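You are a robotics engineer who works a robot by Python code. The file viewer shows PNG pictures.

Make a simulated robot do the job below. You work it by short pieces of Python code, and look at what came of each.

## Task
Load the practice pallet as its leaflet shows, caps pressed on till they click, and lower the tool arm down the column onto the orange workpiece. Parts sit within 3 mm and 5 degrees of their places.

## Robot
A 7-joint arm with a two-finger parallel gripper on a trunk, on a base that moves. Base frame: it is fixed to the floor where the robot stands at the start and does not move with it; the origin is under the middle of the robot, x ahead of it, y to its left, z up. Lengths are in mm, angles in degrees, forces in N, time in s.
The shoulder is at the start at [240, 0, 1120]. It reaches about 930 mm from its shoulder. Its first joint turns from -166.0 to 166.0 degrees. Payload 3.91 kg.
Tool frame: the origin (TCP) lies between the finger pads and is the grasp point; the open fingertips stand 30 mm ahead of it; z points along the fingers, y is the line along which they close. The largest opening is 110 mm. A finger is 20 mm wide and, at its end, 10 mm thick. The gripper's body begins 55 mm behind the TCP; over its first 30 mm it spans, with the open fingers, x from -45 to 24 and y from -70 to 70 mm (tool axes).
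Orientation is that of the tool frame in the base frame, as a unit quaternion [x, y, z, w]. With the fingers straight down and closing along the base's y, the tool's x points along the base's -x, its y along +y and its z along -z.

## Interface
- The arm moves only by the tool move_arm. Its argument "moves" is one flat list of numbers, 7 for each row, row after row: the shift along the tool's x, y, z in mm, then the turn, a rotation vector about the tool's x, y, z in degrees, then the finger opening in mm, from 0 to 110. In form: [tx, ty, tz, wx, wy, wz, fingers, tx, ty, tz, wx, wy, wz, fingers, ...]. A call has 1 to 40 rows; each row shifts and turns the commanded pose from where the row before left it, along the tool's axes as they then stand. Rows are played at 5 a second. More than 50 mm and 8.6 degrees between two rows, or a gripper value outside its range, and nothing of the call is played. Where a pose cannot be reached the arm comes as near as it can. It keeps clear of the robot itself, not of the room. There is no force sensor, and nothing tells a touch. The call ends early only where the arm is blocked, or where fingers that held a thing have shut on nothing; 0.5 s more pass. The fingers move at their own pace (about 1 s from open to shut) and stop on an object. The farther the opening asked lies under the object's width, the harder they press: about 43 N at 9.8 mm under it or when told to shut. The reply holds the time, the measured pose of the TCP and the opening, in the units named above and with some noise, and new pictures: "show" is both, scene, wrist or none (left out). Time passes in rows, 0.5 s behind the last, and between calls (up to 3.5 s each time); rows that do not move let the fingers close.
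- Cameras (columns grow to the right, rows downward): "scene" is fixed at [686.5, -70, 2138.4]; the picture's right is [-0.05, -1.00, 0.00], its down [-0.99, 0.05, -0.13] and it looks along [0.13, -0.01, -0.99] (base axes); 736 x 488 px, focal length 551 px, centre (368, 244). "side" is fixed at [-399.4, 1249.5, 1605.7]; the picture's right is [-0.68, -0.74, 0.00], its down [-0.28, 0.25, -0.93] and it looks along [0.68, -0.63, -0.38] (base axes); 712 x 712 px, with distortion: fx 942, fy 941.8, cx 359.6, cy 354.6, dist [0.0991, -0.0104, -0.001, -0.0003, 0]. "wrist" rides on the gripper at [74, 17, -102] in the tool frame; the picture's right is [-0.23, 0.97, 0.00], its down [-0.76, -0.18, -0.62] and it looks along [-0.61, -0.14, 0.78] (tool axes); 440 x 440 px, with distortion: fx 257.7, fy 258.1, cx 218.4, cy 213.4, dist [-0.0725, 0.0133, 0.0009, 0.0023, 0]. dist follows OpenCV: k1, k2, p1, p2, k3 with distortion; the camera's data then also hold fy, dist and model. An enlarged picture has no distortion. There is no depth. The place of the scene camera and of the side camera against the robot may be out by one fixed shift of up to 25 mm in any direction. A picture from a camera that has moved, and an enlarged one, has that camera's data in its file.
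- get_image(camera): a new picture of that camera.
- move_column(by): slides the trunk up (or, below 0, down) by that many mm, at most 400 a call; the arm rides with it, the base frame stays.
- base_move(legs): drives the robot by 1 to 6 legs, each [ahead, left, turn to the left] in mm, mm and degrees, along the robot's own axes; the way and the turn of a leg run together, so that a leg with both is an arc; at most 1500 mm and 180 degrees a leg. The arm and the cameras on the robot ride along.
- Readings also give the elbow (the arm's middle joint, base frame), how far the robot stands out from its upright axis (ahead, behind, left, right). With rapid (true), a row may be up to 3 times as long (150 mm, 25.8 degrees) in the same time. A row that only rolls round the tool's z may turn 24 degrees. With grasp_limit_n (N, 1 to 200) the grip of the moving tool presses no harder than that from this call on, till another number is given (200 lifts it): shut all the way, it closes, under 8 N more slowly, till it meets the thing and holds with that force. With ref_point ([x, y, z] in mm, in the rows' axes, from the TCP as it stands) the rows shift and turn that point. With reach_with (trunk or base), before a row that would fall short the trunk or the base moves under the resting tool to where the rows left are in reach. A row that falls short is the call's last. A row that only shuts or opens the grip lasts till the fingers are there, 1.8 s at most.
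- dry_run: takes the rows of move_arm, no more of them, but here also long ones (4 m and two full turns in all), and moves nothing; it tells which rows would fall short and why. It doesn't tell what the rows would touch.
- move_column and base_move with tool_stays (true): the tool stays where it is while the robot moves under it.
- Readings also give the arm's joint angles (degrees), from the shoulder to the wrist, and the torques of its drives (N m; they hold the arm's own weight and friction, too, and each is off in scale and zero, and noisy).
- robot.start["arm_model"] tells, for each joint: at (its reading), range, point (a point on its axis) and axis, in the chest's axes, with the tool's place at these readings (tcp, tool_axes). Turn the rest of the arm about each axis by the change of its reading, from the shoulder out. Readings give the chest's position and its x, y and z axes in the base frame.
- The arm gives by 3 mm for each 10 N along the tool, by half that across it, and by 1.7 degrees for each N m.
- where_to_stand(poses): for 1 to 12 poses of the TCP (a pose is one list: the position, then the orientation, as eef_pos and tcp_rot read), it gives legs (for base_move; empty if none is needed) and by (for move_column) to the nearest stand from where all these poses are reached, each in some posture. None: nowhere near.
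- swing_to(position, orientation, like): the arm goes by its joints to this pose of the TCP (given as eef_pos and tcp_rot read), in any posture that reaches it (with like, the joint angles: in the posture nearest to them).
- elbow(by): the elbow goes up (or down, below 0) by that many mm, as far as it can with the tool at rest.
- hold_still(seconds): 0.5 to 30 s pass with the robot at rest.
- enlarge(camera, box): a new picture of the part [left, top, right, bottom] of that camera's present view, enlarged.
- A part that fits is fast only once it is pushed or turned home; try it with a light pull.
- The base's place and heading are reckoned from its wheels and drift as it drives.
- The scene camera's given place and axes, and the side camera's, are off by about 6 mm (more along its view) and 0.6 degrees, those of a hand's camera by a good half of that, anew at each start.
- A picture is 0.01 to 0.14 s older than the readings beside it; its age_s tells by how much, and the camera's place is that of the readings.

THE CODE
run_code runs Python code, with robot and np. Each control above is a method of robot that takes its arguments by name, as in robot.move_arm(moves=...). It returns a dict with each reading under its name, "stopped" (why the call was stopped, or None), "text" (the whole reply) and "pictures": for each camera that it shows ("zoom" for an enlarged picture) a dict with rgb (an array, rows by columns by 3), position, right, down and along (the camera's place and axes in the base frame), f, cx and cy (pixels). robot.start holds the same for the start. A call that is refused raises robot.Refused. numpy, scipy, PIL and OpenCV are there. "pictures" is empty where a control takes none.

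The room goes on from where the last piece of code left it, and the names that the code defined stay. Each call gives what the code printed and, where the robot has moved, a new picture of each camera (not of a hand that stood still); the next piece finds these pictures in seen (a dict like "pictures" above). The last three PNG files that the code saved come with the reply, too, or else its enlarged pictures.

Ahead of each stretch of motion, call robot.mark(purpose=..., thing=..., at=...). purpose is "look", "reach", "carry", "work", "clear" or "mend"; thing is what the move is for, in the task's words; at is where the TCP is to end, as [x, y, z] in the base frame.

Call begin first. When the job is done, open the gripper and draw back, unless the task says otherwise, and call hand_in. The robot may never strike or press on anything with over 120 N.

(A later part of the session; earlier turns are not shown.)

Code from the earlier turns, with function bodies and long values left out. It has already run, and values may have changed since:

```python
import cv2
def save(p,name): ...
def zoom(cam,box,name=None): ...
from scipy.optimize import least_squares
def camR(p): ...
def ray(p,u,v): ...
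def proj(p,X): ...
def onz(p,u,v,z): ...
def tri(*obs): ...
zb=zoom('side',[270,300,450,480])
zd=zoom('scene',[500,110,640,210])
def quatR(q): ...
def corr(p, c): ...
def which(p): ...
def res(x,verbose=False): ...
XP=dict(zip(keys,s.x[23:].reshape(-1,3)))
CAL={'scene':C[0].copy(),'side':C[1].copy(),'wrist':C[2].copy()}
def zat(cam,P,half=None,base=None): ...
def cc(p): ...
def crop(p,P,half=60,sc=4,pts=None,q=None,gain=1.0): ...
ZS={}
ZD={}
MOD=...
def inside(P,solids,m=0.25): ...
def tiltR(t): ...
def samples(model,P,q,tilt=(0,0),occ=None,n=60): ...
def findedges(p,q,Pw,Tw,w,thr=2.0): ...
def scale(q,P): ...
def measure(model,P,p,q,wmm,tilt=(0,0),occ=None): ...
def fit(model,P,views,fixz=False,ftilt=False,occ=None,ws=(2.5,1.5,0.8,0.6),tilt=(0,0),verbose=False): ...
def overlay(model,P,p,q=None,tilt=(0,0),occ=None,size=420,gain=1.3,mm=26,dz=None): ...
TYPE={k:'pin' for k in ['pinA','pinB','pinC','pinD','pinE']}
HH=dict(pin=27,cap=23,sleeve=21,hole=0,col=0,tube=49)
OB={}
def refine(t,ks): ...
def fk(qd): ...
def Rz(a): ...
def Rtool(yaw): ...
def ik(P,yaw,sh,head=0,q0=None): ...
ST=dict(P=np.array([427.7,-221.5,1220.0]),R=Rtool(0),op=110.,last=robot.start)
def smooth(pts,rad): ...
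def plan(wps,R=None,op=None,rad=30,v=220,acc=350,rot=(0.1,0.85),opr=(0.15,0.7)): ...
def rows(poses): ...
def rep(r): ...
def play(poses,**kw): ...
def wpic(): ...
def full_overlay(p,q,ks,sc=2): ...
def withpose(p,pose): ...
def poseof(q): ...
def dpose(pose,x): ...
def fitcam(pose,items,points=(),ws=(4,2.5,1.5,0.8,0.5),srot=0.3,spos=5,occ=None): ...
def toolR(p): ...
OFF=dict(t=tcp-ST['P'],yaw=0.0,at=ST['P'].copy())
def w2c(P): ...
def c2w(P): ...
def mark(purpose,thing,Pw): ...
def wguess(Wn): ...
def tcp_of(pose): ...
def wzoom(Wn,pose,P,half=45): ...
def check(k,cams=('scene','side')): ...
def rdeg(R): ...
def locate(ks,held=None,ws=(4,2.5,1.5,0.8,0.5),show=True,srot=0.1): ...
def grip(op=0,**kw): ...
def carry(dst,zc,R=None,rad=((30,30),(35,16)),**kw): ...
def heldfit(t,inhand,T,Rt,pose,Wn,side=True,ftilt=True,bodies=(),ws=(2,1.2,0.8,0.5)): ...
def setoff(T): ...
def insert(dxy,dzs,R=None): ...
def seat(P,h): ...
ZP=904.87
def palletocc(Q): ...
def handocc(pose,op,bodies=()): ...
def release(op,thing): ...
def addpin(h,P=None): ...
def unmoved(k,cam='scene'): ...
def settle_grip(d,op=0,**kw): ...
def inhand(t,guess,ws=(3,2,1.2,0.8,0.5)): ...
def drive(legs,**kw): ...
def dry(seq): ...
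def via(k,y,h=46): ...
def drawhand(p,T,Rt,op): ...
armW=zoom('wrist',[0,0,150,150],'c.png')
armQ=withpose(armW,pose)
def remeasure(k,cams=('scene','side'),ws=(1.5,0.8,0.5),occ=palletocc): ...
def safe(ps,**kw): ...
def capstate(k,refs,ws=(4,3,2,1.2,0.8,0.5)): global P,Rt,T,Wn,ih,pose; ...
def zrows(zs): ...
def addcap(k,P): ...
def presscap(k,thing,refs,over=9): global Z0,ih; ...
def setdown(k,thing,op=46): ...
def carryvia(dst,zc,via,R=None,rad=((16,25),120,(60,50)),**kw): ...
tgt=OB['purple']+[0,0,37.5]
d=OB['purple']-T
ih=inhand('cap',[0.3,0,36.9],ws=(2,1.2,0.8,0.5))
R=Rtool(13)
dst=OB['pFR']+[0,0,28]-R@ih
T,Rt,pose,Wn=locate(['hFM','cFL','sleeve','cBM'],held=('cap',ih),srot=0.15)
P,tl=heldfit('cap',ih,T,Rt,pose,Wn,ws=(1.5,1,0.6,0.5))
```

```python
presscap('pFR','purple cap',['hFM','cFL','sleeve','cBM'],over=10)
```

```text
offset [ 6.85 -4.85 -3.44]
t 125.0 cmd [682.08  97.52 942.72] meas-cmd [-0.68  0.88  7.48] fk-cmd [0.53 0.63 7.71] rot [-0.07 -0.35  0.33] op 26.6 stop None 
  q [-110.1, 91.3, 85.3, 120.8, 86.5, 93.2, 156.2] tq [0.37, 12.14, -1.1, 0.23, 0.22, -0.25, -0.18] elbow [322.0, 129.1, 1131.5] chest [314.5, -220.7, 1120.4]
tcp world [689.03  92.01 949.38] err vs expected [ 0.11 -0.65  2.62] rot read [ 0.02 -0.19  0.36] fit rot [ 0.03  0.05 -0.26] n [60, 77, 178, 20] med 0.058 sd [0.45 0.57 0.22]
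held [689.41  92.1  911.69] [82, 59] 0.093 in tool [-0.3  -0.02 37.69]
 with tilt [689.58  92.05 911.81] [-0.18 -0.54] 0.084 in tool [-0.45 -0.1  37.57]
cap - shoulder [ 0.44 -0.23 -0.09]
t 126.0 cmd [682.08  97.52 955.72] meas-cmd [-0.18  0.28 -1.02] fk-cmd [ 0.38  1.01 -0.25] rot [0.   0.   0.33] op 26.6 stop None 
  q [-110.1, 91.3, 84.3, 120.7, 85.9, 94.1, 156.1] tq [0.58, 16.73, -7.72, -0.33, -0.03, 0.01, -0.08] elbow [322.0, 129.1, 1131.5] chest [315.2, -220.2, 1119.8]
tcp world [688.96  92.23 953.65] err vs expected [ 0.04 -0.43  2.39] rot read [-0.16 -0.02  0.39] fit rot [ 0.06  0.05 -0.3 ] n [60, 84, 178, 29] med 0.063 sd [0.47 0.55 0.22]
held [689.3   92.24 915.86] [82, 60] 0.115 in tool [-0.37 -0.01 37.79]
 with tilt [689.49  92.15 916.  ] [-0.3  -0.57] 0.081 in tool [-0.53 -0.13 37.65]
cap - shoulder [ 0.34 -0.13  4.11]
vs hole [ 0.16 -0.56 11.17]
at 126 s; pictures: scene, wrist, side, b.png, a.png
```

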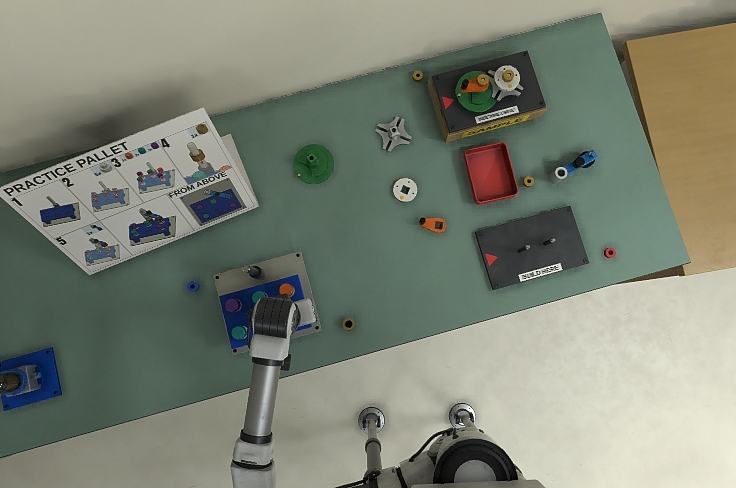

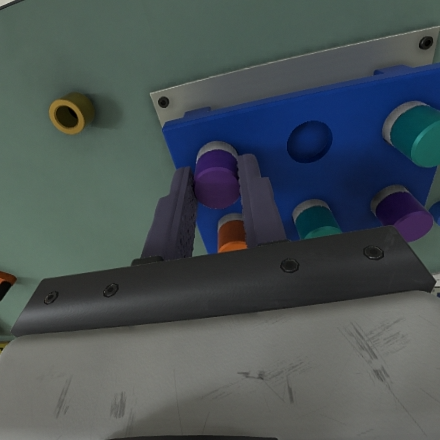

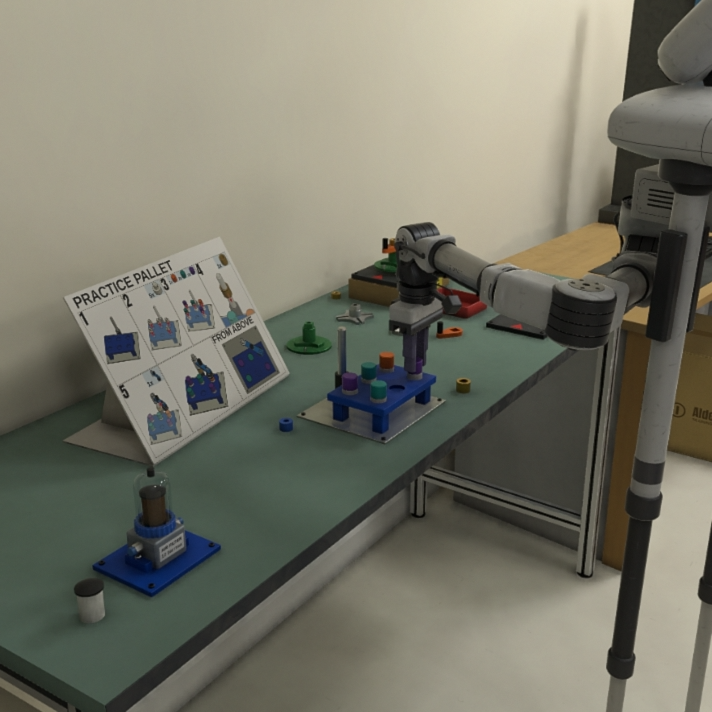

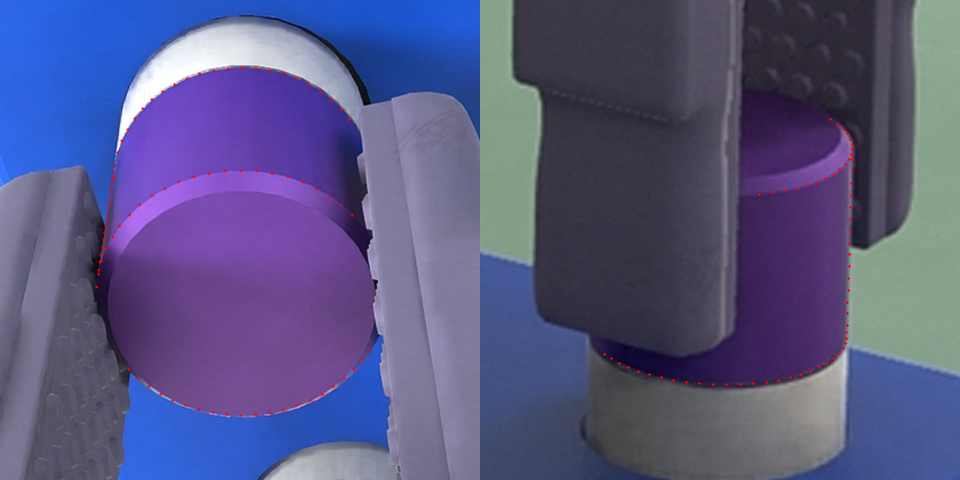

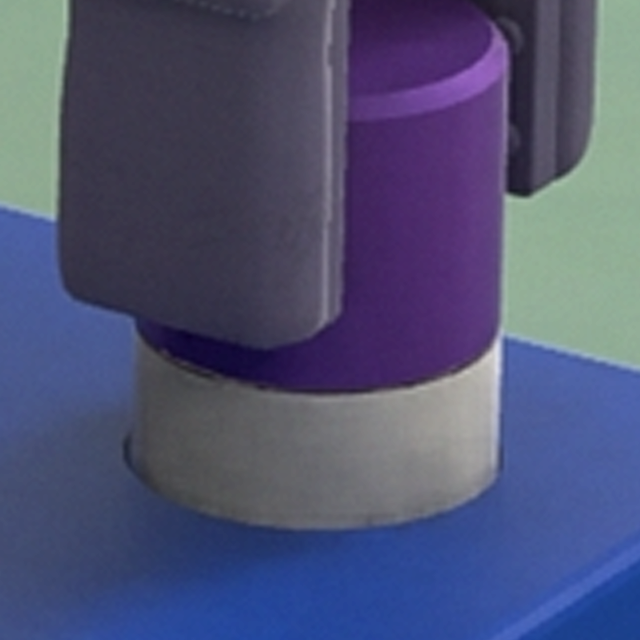

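```python
MOD['collar']=dict(c=[(-0.3,14.0)],s=[(14.,-12,-2)],solid=[(14,-50,-0.3,0),(8,0,80,0)]); HH['collar']=0
pc=dict(zb); pc['cam']='side'
Pc,inf=fit('collar',np.r_[OB['coltop'][:2],ZP],[pc,ZS['coltop']],ws=(3,2,1,0.6)); print('collar',Pc,inf['med'])
save(np.hstack([overlay('collar',Pc,p_) for p_ in (pc,ZS['coltop'])]),'c.png')
unmoved('sleeve')
setoff(T)
setdown('pFR','purple cap')
OFF['t'][2]=-2.3
tgt=OB['sleeve']+[0,0,38.5]; mark('reach','brass sleeve',tgt)
safe(carry(tgt,985,rad=((14,22),(45,55))))
T,Rt,pose,Wn=locate(['sleeve']); print('sleeve in tool',Rt.T@(OB['sleeve']-T))
```

```text
collar [792.79 178.16 904.91] 0.136
check sleeve [([-0.05, 0.07], [136], 0.118)]
offset [ 6.88 -5.29 -2.07]
t 126.5 cmd [681.96  97.91 951.32] meas-cmd [-0.46  0.29 -2.12] fk-cmd [0.3  0.01 0.03] rot [-0.11 -0.01  0.33] op 26.6 stop None 
  q [-110.1, 91.0, 84.8, 120.8, 86.3, 93.9, 156.1] tq [0.47, 17.03, -7.88, 0.2, 0.02, 0.11, -0.16] elbow [318.1, 127.6, 1129.0] chest [315.2, -220.2, 1119.9]
t 127.3 cmd [681.96  97.91 951.32] meas-cmd [-0.46  0.29 -2.02] fk-cmd [0.3  0.01 0.03] rot [-0.11 -0.01  0.33] op 45.6 stop None 
  q [-110.1, 91.0, 84.8, 120.8, 86.3, 93.9, 156.1] tq [0.84, 16.17, -7.45, -0.03, 0.03, -0.03, -0.08] elbow [318.1, 127.6, 1129.0] chest [315.2, -220.2, 1119.9]
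t 129.8 cmd [662.94 -17.33 889.59] meas-cmd [-0.14 -0.37 -0.49] fk-cmd [-0.   -0.75  0.21] rot [-0.11 -0.01  0.33] op 45.6 stop None 
  q [-108.3, 88.7, 94.3, 138.6, 94.0, 88.0, 136.7] tq [0.62, 14.14, -6.81, 1.06, 0.02, -0.06, -0.08] elbow [331.1, 131.1, 1108.7] chest [315.2, -220.2, 1119.9]
tcp world [669.66 -23.99 887.06] err vs expected [ 0.07 -1.41 -0.24] rot read [-0.28 -0.05  0.25] fit rot [ 0. -0. -0.] n [177] med 0.033 sd [0.39 0.27 0.58]
sleeve in tool [-0.26  1.58 38.26]
at 130 s; pictures: scene, wrist, side, c.png, a.png
```

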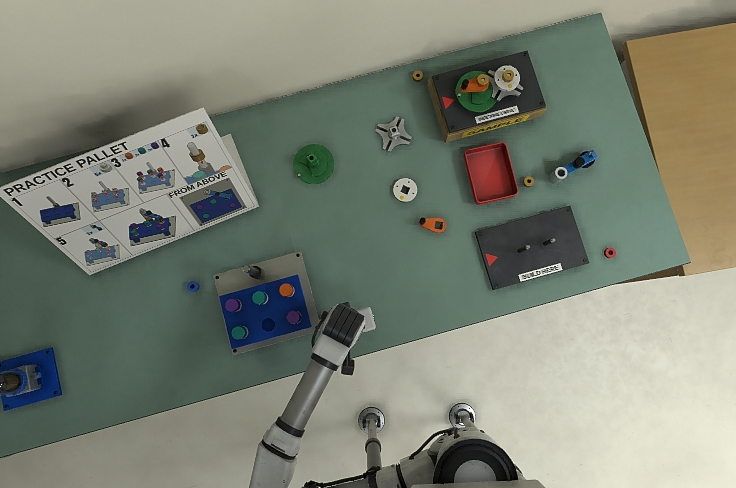

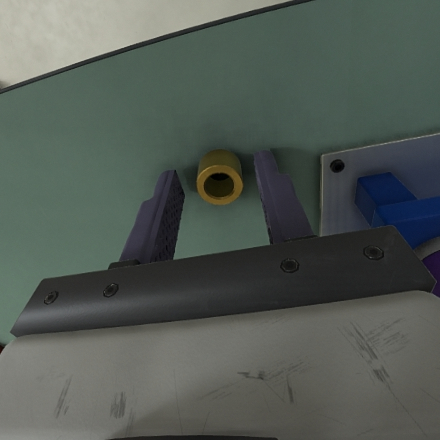

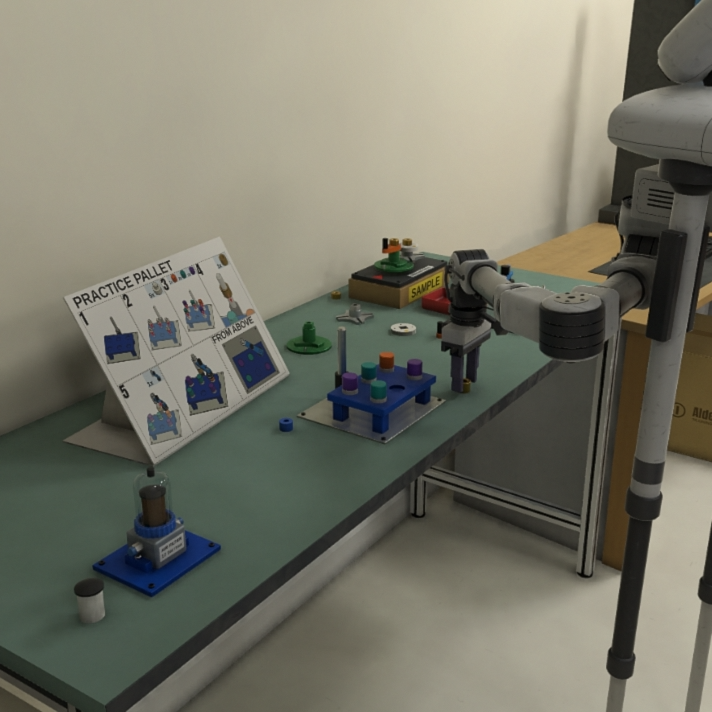

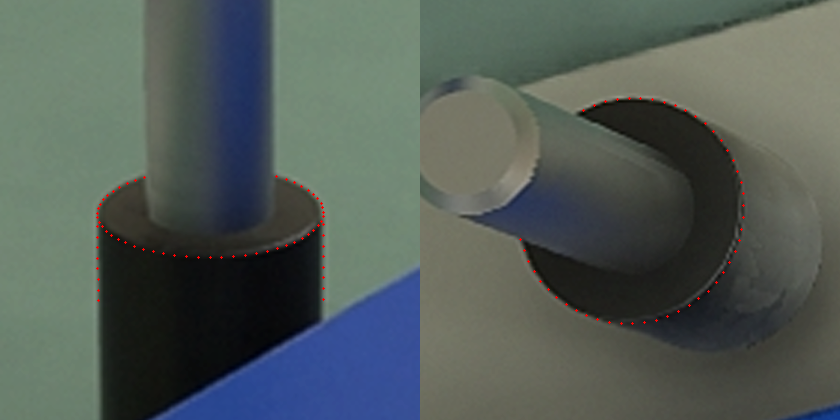

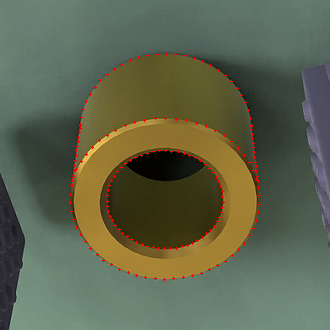

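```python
setoff(T)
for k in ['cFR','cFL','cBL','cBM','cBR']: remeasure(k)
d=OB['sleeve']+[0,0,40.6]-T; settle_grip(d)
ih=inhand('sleeve',[0,0,40.6],ws=(2,1.2,0.8,0.5))
OFF['t']=np.array([7.5,-6.0,-2.0]); OFF['at']=np.array([700,130,970.])
R=Rtool(22); dst=OB['coltop']-R@ih; mark('carry','brass sleeve',dst-[0,0,90])
safe(carry(dst+[0,0,5],1060,R=R,rad=((100,100),(35,16)),rot=(0.25,0.8)))
T,Rt,pose,Wn=locate(['hFM','cBL','cBR','cBM','coltop'],held=('sleeve',ih),srot=0.2)
P,tl=heldfit('sleeve',ih,T,Rt,pose,Wn,ws=(2,1.5,1,0.6,0.5)); print('to column top',OB['coltop']-P)
```

```text
offset [ 6.71 -6.66 -2.54]
cFR [689.42  92.34 912.12] [ 0.1  -0.37  7.28] [88, 102] 0.088
cFL [662.01 210.39 912.07] [-0.29  0.69  7.23] [89, 100] 0.126
cBL [721.5  223.52 912.07] [0.68 0.31 7.17] [90, 103] 0.118
cBM [734.4  165.43 912.19] [0.07 0.7  7.28] [91, 104] 0.093
cBR [748.19 106.65 912.17] [0.35 0.42 7.28] [89, 101] 0.088
t 130.9 cmd [662.87 -15.92 891.93] meas-cmd [-0.17  0.02 -1.03] fk-cmd [-0.04  0.15  0.84] rot [-0.1  -0.13  0.33] op 25.5 stop None 
  q [-108.5, 88.9, 93.8, 138.4, 93.5, 88.2, 137.0] tq [0.75, 14.17, -6.37, 0.98, 0.0, -0.03, -0.13] elbow [330.4, 132.0, 1109.4] chest [315.2, -220.2, 1119.9]
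held [669.36 -22.54 848.36] [140] 0.016 in tool [ 0.22  0.2  41.04]
t 134.3 cmd [ 785.25  184.42 1043.16] meas-cmd [-0.85  0.28 -2.16] fk-cmd [ 0.   -0.71 -0.74] rot [-0.02  0.11  0.26] op 25.5 stop None 
  q [-92.3, 98.4, 79.8, 89.1, 81.6, 100.4, 159.9] tq [0.25, 20.46, -8.66, -0.32, 0.02, -0.03, -0.14] elbow [434.2, 134.5, 1177.5] chest [315.2, -220.2, 1119.7]
tcp world [ 792.2   177.96 1040.57] err vs expected [-0.67 -0.29 -0.58] rot read [-0.11  0.1   0.09] fit rot [ 0.   -0.   -0.19] n [0, 86, 119, 79, 30] med 0.102 sd [0.69 0.62 0.32]
held [792.2  178.02 999.03] [141, 77] 0.061 in tool [-0.12  0.1  41.55]
 with tilt [792.16 178.05 999.02] [0.09 0.1 ] 0.057 in tool [-0.1   0.14 41.55]
to column top [ 0.42  0.3  -3.9 ]
at 134 s; pictures: scene, wrist, side, a.png, b.png
```

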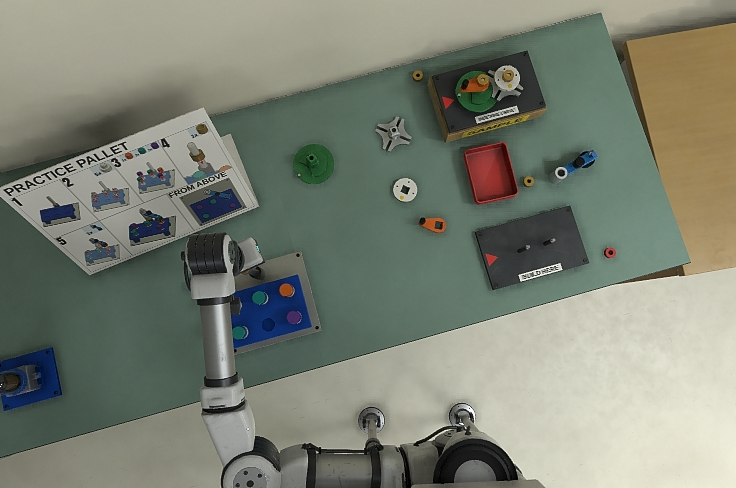

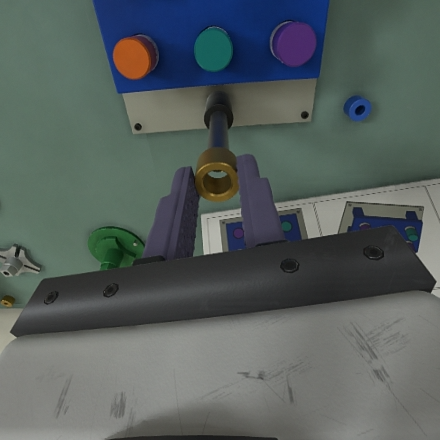

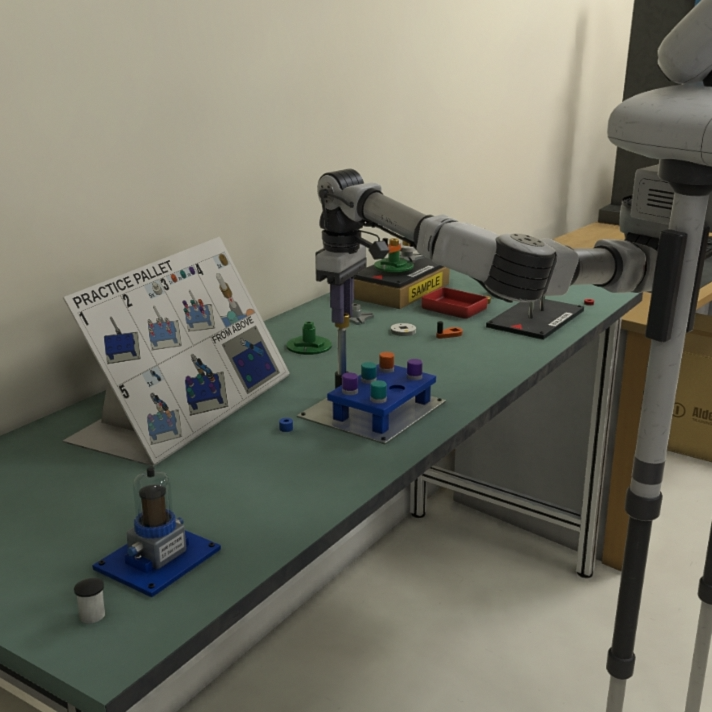

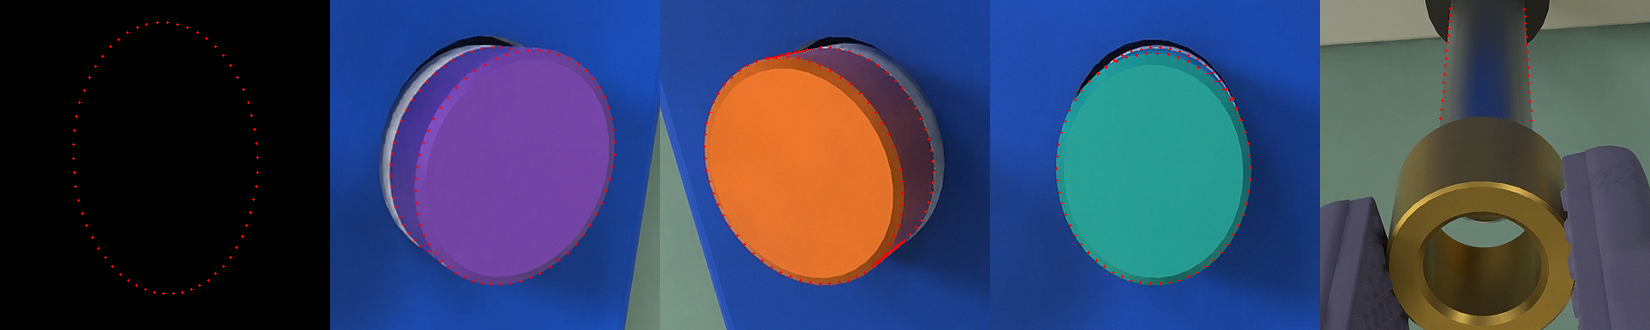

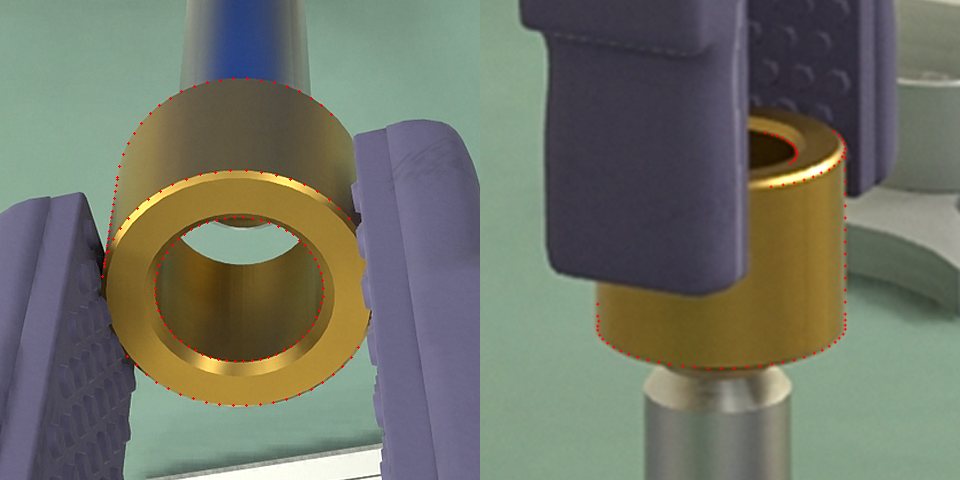

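```python
setoff(T); ih=Rt.T@(P-T); d=OB['coltop']-P; g_=-d[2]; Zs=ST['P'][2]-(P[2]-904.9)
mark('work','brass sleeve',T+d-[0,0,90.2])
r=insert(d,[g_*0.5,g_+0.5,g_+3.5,g_+8,g_+14])
assert r['eef_pos'][2]-ST['P'][2]<2.5
z=ST['P'][2]; zrows([z-8,z-22,z-38,z-53,Zs+11,Zs+4,Zs+0.0])
T,Rt,pose,Wn=locate(['cBL','cBR','cBM'],held=('sleeve',ih),srot=0.2,show=False)
P,tl=heldfit('sleeve',ih,T,Rt,pose,Wn,bodies=[('col',OB['coltop']),('cap',OB['cBL'])],ws=(1.5,1,0.6,0.5)); print('above collar',P[2]-904.9)
save(zat('side',OB['coltop']-[0,0,40]),'a.png')
```

```text
offset [ 6.95 -6.46 -2.58]
t 135.6 cmd [ 785.67  184.73 1025.25] meas-cmd [-0.57  0.37 -0.85] fk-cmd [-0.53  0.05 -0.24] rot [-0.04  0.23  0.26] op 25.5 stop None 
  q [-92.6, 97.1, 81.0, 89.8, 82.7, 99.1, 159.7] tq [1.0, 21.32, -8.36, -0.37, 0.2, 0.05, -0.15] elbow [431.2, 137.2, 1170.7] chest [315.2, -220.2, 1119.7]
t 137.3 cmd [785.67 184.73 949.03] meas-cmd [-0.57  0.37 -0.03] fk-cmd [ 0.01 -0.09  0.62] rot [-0.16  0.2   0.15] op 25.5 stop None 
  q [-93.3, 91.7, 86.6, 92.1, 88.0, 93.5, 159.3] tq [0.15, 20.77, -8.39, -1.4, 0.6, -0.29, -0.09] elbow [427.7, 136.8, 1131.7] chest [315.1, -220.4, 1119.7]
tcp world [792.92 178.52 947.62] err vs expected [0.3  0.26 1.17] rot read [-0.11  0.28  0.09] fit rot [-0.02 -0.01 -0.16] n [117, 119, 78] med 0.095 sd [0.39 0.41 0.19]
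held [792.59 178.53 906.61] [65, 52] 0.08 in tool [ 0.08  0.14 41.01]
 with tilt [792.46 178.56 906.6 ] [0.13 0.41] 0.05 in tool [ 0.2   0.22 41.02]
above collar 1.6977663686049027
at 137 s; pictures: scene, wrist, side, b.png, a.png
```

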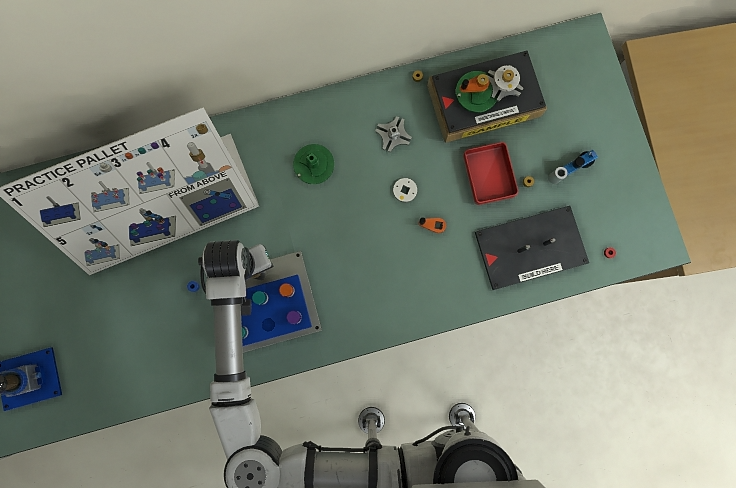

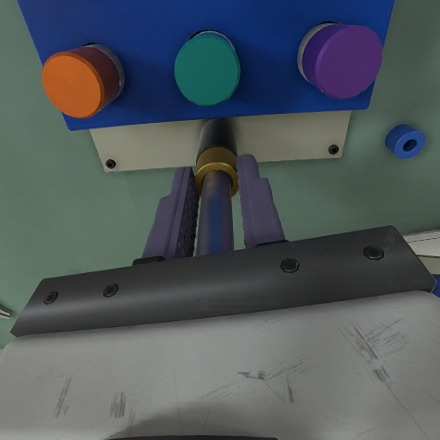

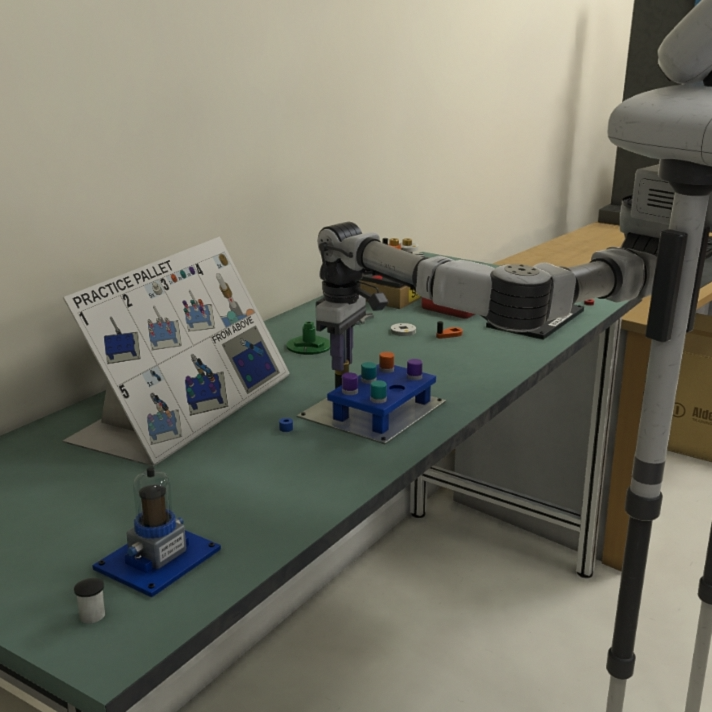

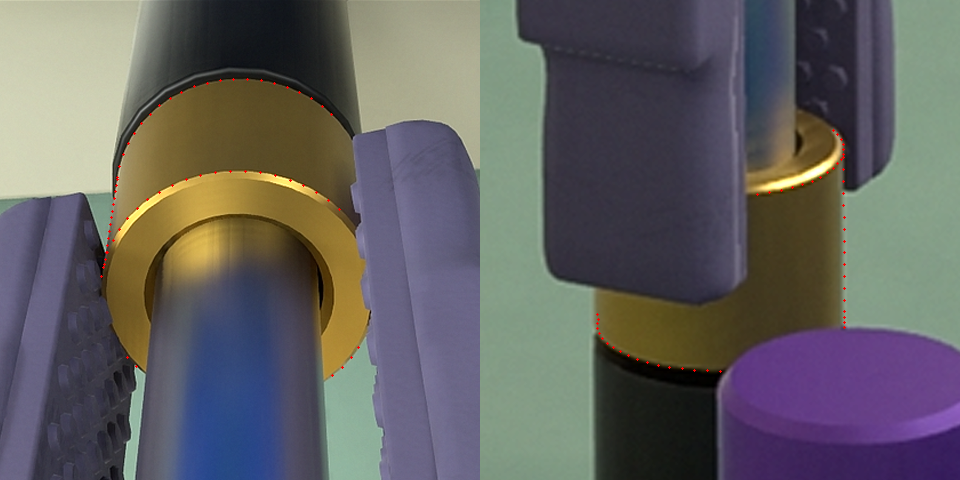

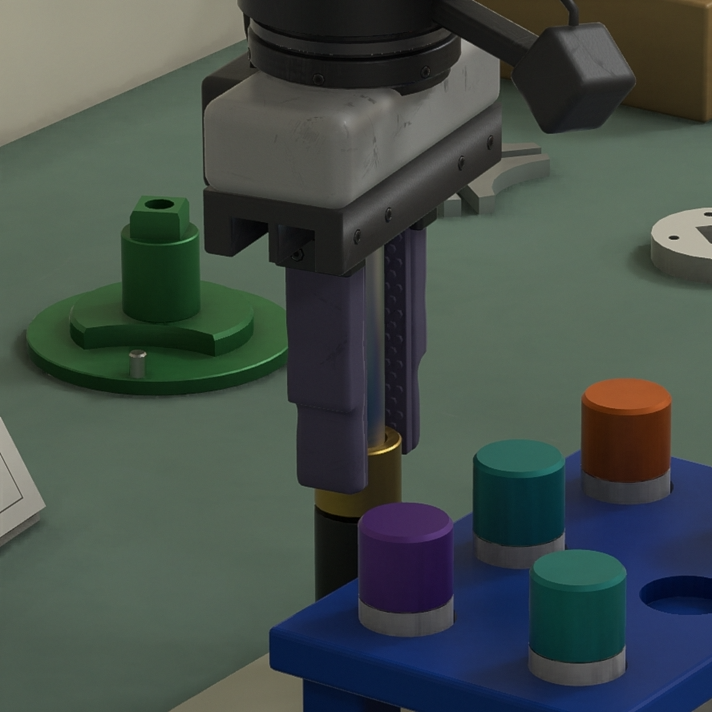

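```python
unmoved('tube')
MOD['knob']=dict(c=[(0.3,10.6),(19.3,10.9)],s=[(11.,2,18)],solid=[(11,0.5,19,0),(10,19,21,0)]); HH['knob']=21; TYPE['knob']='knob'
def bodocc(bodies): 
    return lambda Q: np.any([inside(Q-P_,[(r,a-0.4,b+0.4,0) for r,a,b,_ in MOD[t]['solid']],-0.6) for t,P_ in bodies],0)
OB['knob'],inf=fit('knob',XP['knob']-[0,0,21],[ZS['knob'],ZD['knob']],ws=(2,1.2,0.8,0.6)); print(OB['knob'],inf['med'],OB['knob']-OB['tube'],np.linalg.norm((OB['knob']-OB['tube'])[:2]))
e=(OB['knob']-OB['tube'])*[1,1,0]; e/=np.linalg.norm(e); print(np.degrees(np.arctan2(e[1],e[0])))
MOD['cup']=dict(c=[(0.3,17.),(18,17.)],s=[(17.,1.5,17)],solid=[(17,0,18,0)]); HH['cup']=18; TYPE['cup']='cup'
OB['cup']=OB['tube']+84.85*e
save(np.vstack([np.hstack([overlay(k,OB[k],Z['knob'],size=450,gain=2.2,dz=12) for Z in (ZS,ZD)]+[overlay(k,OB[k],armW,armQ,size=450,gain=2.2,dz=12)]) for k in ('knob','cup')]),'a.png')
zl=zoom('side',[165,340,245,420]); save(np.clip(zl['rgb']*1.5,0,255).astype(np.uint8),'b.png')
```

```text
check tube [([-0.09, 0.02], [190], 0.051)]
[1008.77 -560.3   893.19] 0.095 [ 20.46 -39.27  44.37] 44.279265502828345
-62.48202833202686
at 137 s; pictures: a.png, b.png
```

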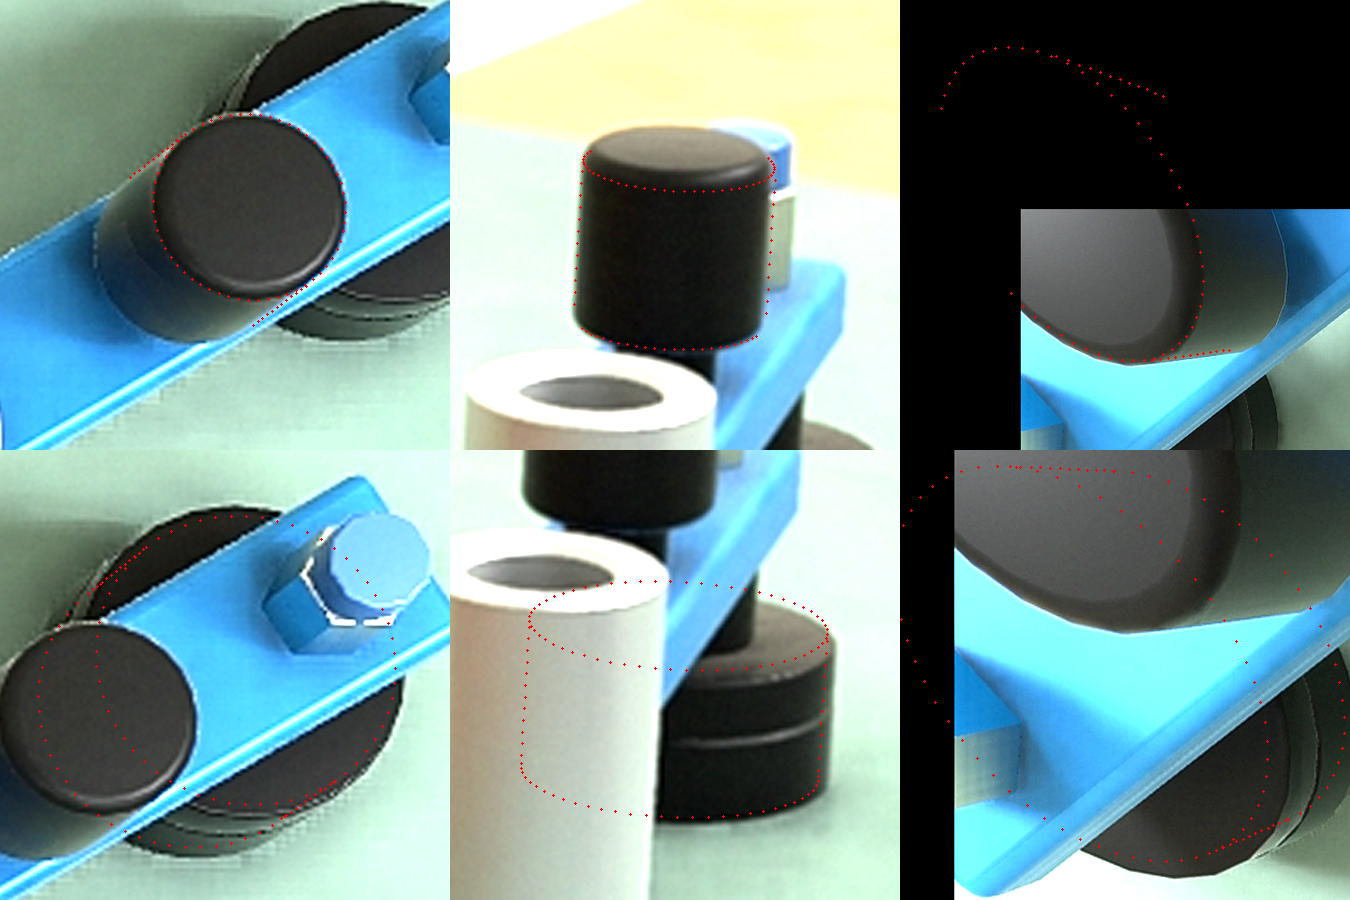

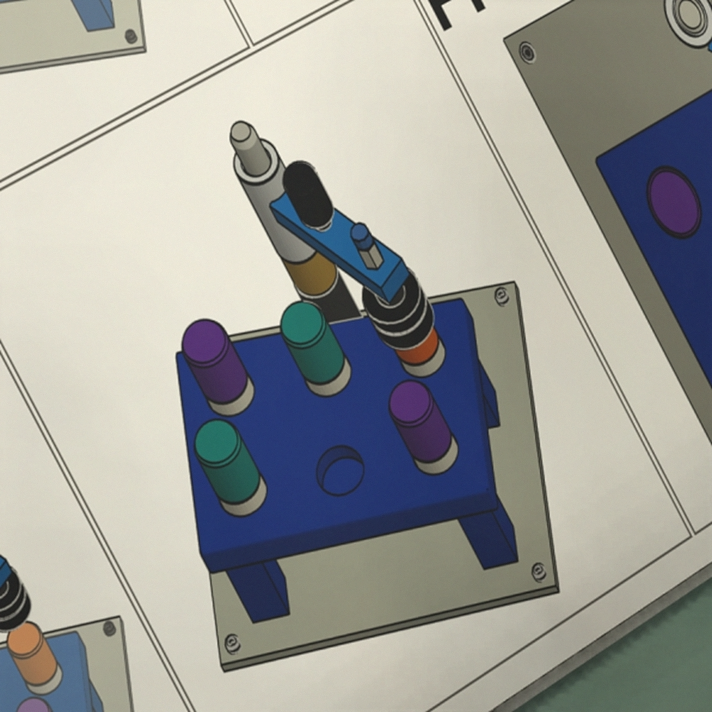

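```python
setoff(T)
insert([-0.3,-0.3],[1.9])
release(40,'brass sleeve')
OB['sleeve']=np.r_[OB['coltop'][:2],904.9]
OFF['t']=np.array([7.2,-6.5,-2.0])
tgt=OB['knob']+[0,0,33.5]; mark('reach','tool arm',tgt); d=w2c(tgt+[0,0,24]); a=ST['P'].copy()
safe(plan([np.r_[a[:2],1062],np.r_[d[:2],1010],d],R=Rtool(80),rad=[(28,40),(70,45)],rot=(0.3,0.85)))
T,Rt,pose,Wn=locate(['knob','tube'],srot=0.2,ws=(6,4,2.5,1.5,0.8,0.5)); print('knob in tool',Rt.T@(OB['knob']-T))
```

```text
offset [ 7.25 -6.2  -1.41]
t 137.7 cmd [785.37 184.43 947.13] meas-cmd [-0.77  0.37  1.27] fk-cmd [-0.01  0.34  1.34] rot [-0.13  0.09  0.01] op 25.5 stop None 
  q [-93.4, 91.6, 86.7, 92.2, 88.1, 93.3, 159.3] tq [-0.6, 19.32, -7.02, -0.37, 0.58, 0.14, -0.08] elbow [426.8, 140.9, 1129.7] chest [315.0, -220.4, 1119.8]
t 138.5 cmd [785.37 184.43 947.13] meas-cmd [-0.97 -0.43  1.17] fk-cmd [-0.32  1.27  0.4 ] rot [-0.11 -0.02  0.01] op 40.9 stop None 
  q [-93.5, 91.5, 86.7, 92.2, 88.2, 93.2, 159.4] tq [0.79, 20.61, -8.41, 0.58, 0.06, 0.0, -0.19] elbow [426.6, 142.0, 1131.1] chest [315.1, -220.2, 1119.7]
t 144.3 cmd [1003.11 -553.35  952.69] meas-cmd [ 0.49  0.55 -1.49] fk-cmd [ 1.52  1.16 -1.66] rot [ 0.01  0.16 -0.14] op 40.9 stop None 
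  q [4.1, 97.9, 99.3, 51.9, 78.0, 87.8, 45.3] tq [0.74, 25.47, -6.13, -1.16, 0.06, -0.16, -0.19] elbow [768.5, -277.9, 1161.8] chest [315.2, -220.1, 1119.7]
tcp world [1009.14 -561.69  948.66] err vs expected [ 0.37 -1.39 -2.03] rot read [-0.05  0.16 -0.07] fit rot [ 0.06 -0.05 -0.07] n [84, 70] med 0.072 sd [0.59 0.62 0.89]
knob in tool [-1.31  0.51 55.47]
at 144 s; pictures: scene, wrist, side, a.png
```

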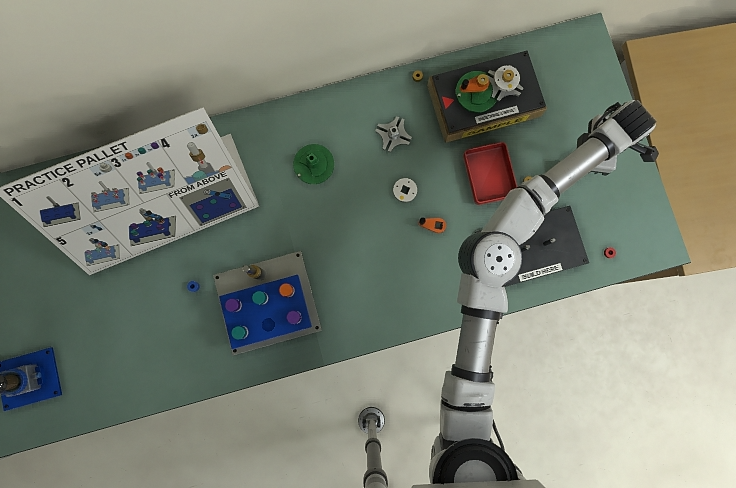

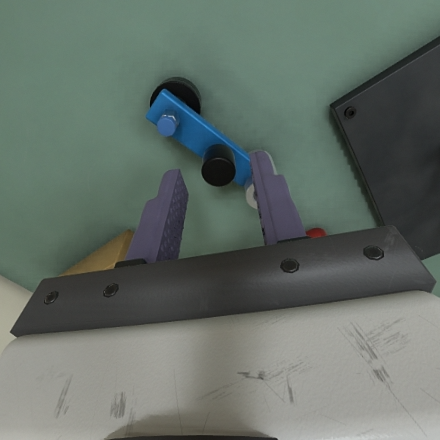

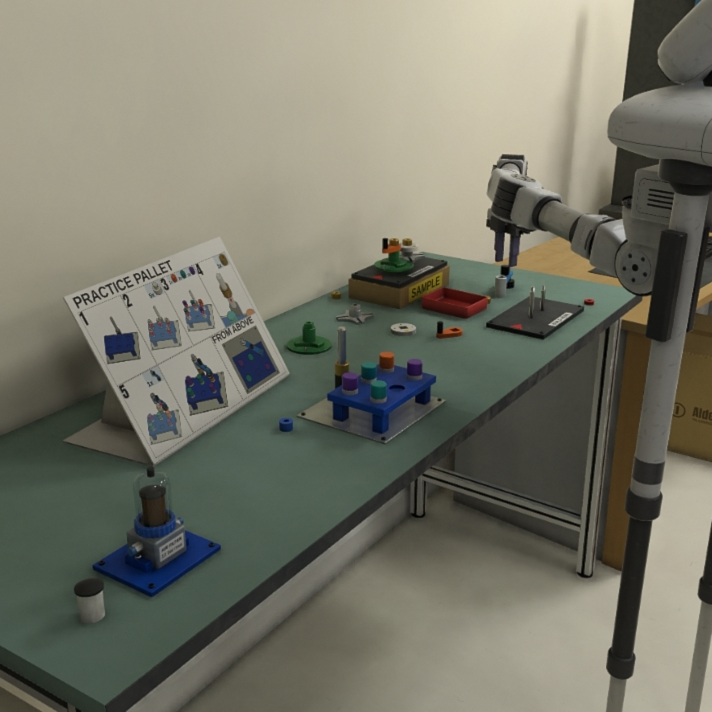

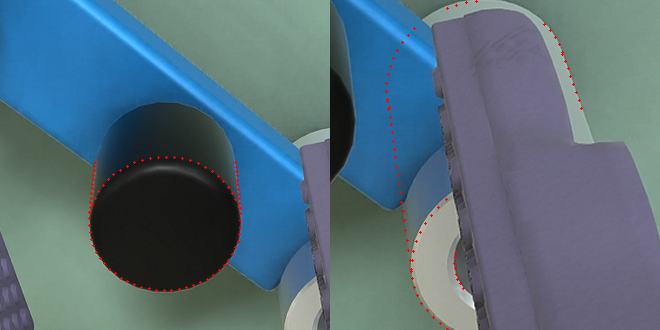

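```python
setoff(T)
remeasure('cBR'); remeasure('sleeve',occ=bodocc([('col',OB['coltop']),('cap',OB['cBL'])]))
MOD['knob']=dict(c=[(0.3,11.0),(19.3,11.0)],s=[(11.,2,18)],solid=[(11,0.3,19,0),(10,19,21,0)])
MOD['cup']=dict(c=[(0.2,18.),(16.5,18.)],s=[(18.,1.5,15.5)],solid=[(18,0,16.5,0)])
MOD['fit']=dict(c=[(0,5.8)],s=[(5.8,-5,-1)],solid=[(5.8,-8,0,0)]); HH['fit']=0; TYPE['fit']='fit'
def armocc(Ptube,Rarm):
    def occ(Q):
        L_=(Q-Ptube)@Rarm; x,y,z=L_[...,0],L_[...,1],L_[...,2]
        o=(x>10)&(x<96)&(abs(y)<11)&(z>29)&(z<41)
        o|=(np.hypot(x,y)<13.6)&(np.hypot(x,y)>9.8)&(z>0)&(z<48.5)
        o|=(np.hypot(x-44.3,y)<10.7)&(z>44.8)&(z<63)
        return o
    return occ
aocc=armocc(OB['tube'],Rz(-62.48)); hocc=handocc(pose,41)
pw=wzoom(Wn,pose,OB['cup']+[0,0,30],50); vs=[ZS['knob'],ZD['knob'],(pw,withpose(pw,pose)),(armW,armQ)]
OB['cup'],inf=fit('cup',OB['cup'],vs,occ=aocc,ws=(2,1.2,0.8,0.5)); print(OB['cup'],inf['n'],inf['med'],Rz(62.48)@(OB['cup']-OB['tube']))
f0=tri((corr(zd,CAL['scene']),484,215),(withpose(Wn,pose),166,127))[0]; print(f0)
OB['fit'],inf=fit('fit',f0,vs[:3],occ=aocc,ws=(2,1.2,0.8,0.5)); print(OB['fit'],inf['n'],inf['med'],Rz(62.48)@(OB['fit']-OB['tube']))
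vv=[v if isinstance(v,tuple) else (v,cc(v)) for v in vs]
save(np.vstack([np.hstack([overlay(k,OB[k],p_,q_,size=400,gain=2.0,dz=dz,occ=aocc) for p_,q_ in vv[:3]]) for k,dz in (('cup',10),('fit',0))]),'a.png')
save(zat('side',OB['coltop']-[0,0,60]),'b.png')
```

```text
offset [ 6.02 -8.35 -4.03]
cBR [748.19 106.65 912.14] [0.35 0.41 7.25] [89, 102] 0.105
sleeve [792.66 178.64 905.12]  [77, 87] 0.079
[1027.44 -596.64  848.57] [69, 52, 83, 19] 0.181 [85.13 -0.23 -0.25]
[1027.24 -596.73  904.35]
[1027.46 -596.62  904.27] [66, 38, 52] 0.205 [85.12 -0.2  55.45]
at 144 s; pictures: a.png, b.png
```

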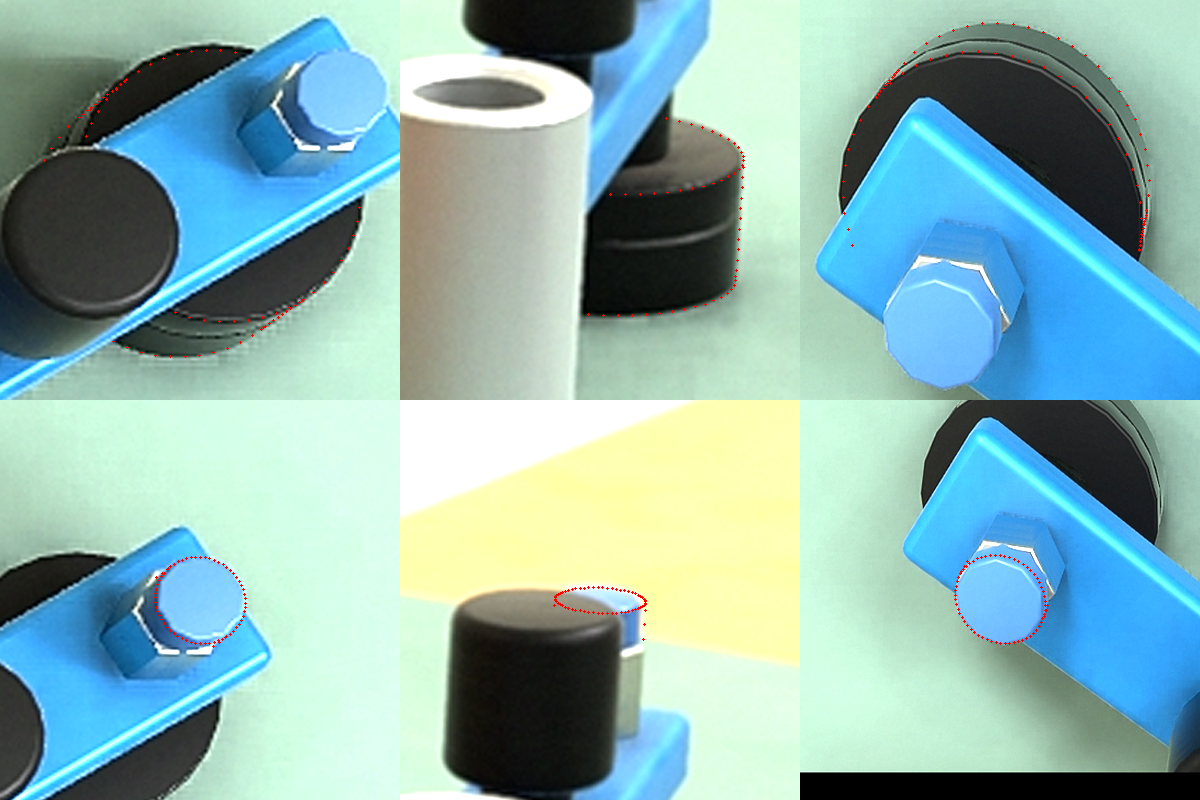

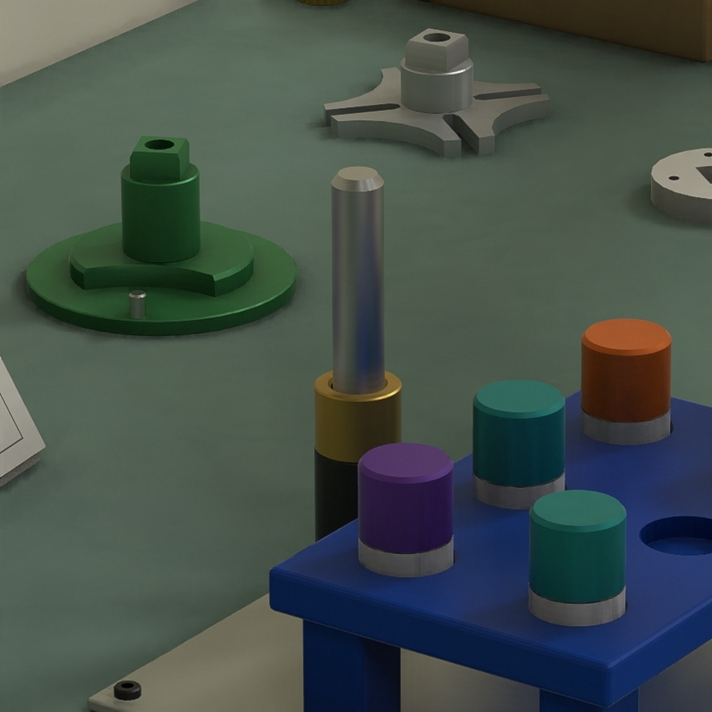

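```python
MOD['fit']=dict(c=[(-0.3,5.6)],s=[],solid=[(5.6,-8,-0.3,0)])
MOD['cup']=dict(c=[(0.2,18.),(17,17.9)],s=[(17.9,1.5,15.5)],solid=[(17.9,0,17,0)])
PARTS=dict(tube=[0,0,0],knob=[44.3,0,44.37],cup=[85.0,0,0],fit=[85.0,0,55.6])
def armR(x): return tiltR(x[3:5])@Rz(x[5])
def fitarm(x,views,occs,ws=(2.5,1.5,0.8,0.5),stilt=1.0,parts=PARTS):
    x=np.array(x,float)
    for w in ws:
        R=armR(x); ao=armocc(x[:3],R); occ=lambda Q:ao(Q)|occs(Q); M=[]
        for k,o in parts.items():
            for p,q in views:
                m=measure(k,x[:3]+R@o,p,q,w,x[3:5],occ)
                if len(m[0]): M.append((k,q,m))
        def f(y):
            R=armR(y); Rt_=tiltR(y[3:5])
            r=np.concatenate([((proj(q,m[0]@Rt_.T+y[:3]+R@PARTS[k])-m[1])*m[2]).sum(1)/scale(q,y[:3]) for k,q,m in M]); fs=max(0.12,w/6)
            return np.r_[np.sign(r)*fs*np.sqrt(np.log1p((r/fs)**2))/0.5,y[3:5]/stilt]
        s=least_squares(f,x); x=s.x
    R=armR(x); print('arm',x,'cup',x[:3]+R@PARTS['cup'],'med',round(np.median(abs(s.fun))*0.5,3),'sd',np.sqrt(np.diag(np.linalg.inv(s.jac.T@s.jac))),[(k,len(m[0])) for k,q,m in M])
    ims=[]
    for p,q in views:
        pts=np.vstack([samples(k,x[:3]+R@o,q,x[3:5],occ)[0]@tiltR(x[3:5]).T+x[:3]+R@o for k,o in PARTS.items()])
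        c=x[:3]+R@[43,0,20]; h=72*scale(q,c); ims.append(cv2.resize(crop(p,c,h,350/h,pts if len(pts) else None,q,1.6),(700,700)))
    save(np.hstack(ims),'b.png'); return x
def armviews(x,side=True):
    c=x[:3]+armR(x)@[45,0,25]; pw=wzoom(Wn,pose,c,95); v=[(pw,withpose(pw,pose))]
    if side: pd=zat('side',c); v.append((pd,cc(pd)))
    return v
tgt=OB['knob']+[0,0,33.5]
ps=plan([w2c(tgt)+[0,0,10],w2c(tgt)],rad=5); ps.append((ps[-1][0],ps[-1][1],0)); play(ps)
T,Rt,pose,Wn=locate(['knob','cup','fit'],srot=0.1,show=False,ws=(3,2,1.2,0.8,0.5))
xa=np.r_[OB['tube'],0,0,-62.63]; xa=fitarm(xa,armviews(xa),handocc(pose,ST['last']['opening']+1))
tube_in=Rt.T@(xa[:3]-T); Rin=Rt.T@armR(xa); print(tube_in)
COL=np.r_[792.65,178.3,OB['coltop'][2]]; YAWT=np.degrees(np.arctan2(*(OB['cBR']-COL)[1::-1])); Rw=Rz(YAWT)@Rin.T; print(YAWT,rdeg(Rw@Rtool(0).T))
```

```text
t 145.9 cmd [1002.74 -551.96  930.72] meas-cmd [ 1.36  2.36 -2.82] fk-cmd [ 2.02  1.41 -0.41] rot [0.01 0.16 0.34] op 20.9 stop None 
  q [3.6, 96.4, 100.0, 52.8, 78.8, 86.0, 44.4] tq [0.5, 26.04, -6.23, -0.62, 0.03, -0.16, -0.16] elbow [771.8, -276.5, 1152.7] chest [315.2, -220.2, 1119.7]
tcp world [1008.98 -559.4   926.85] err vs expected [0.21 0.9  0.16] rot read [0.06 0.07 0.4 ] fit rot [ 0.01  0.01 -0.01] n [60, 80, 58] med 0.096 sd [0.32 0.32 0.38]
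arm [ 988.67 -520.91  848.79    0.22   -0.16  -62.64] cup [1027.74 -596.39  848.6 ] med 0.123 sd [0.12 0.09 0.08 0.09 0.14 0.08] [('tube', 59), ('tube', 140), ('knob', 70), ('knob', 41), ('cup', 72), ('cup', 51), ('fit', 60)]
[-34.43  26.42  78.14]
-121.82133348177923 [ 0.16  0.22 21.08]
at 146 s; pictures: scene, wrist, side, b.png
```

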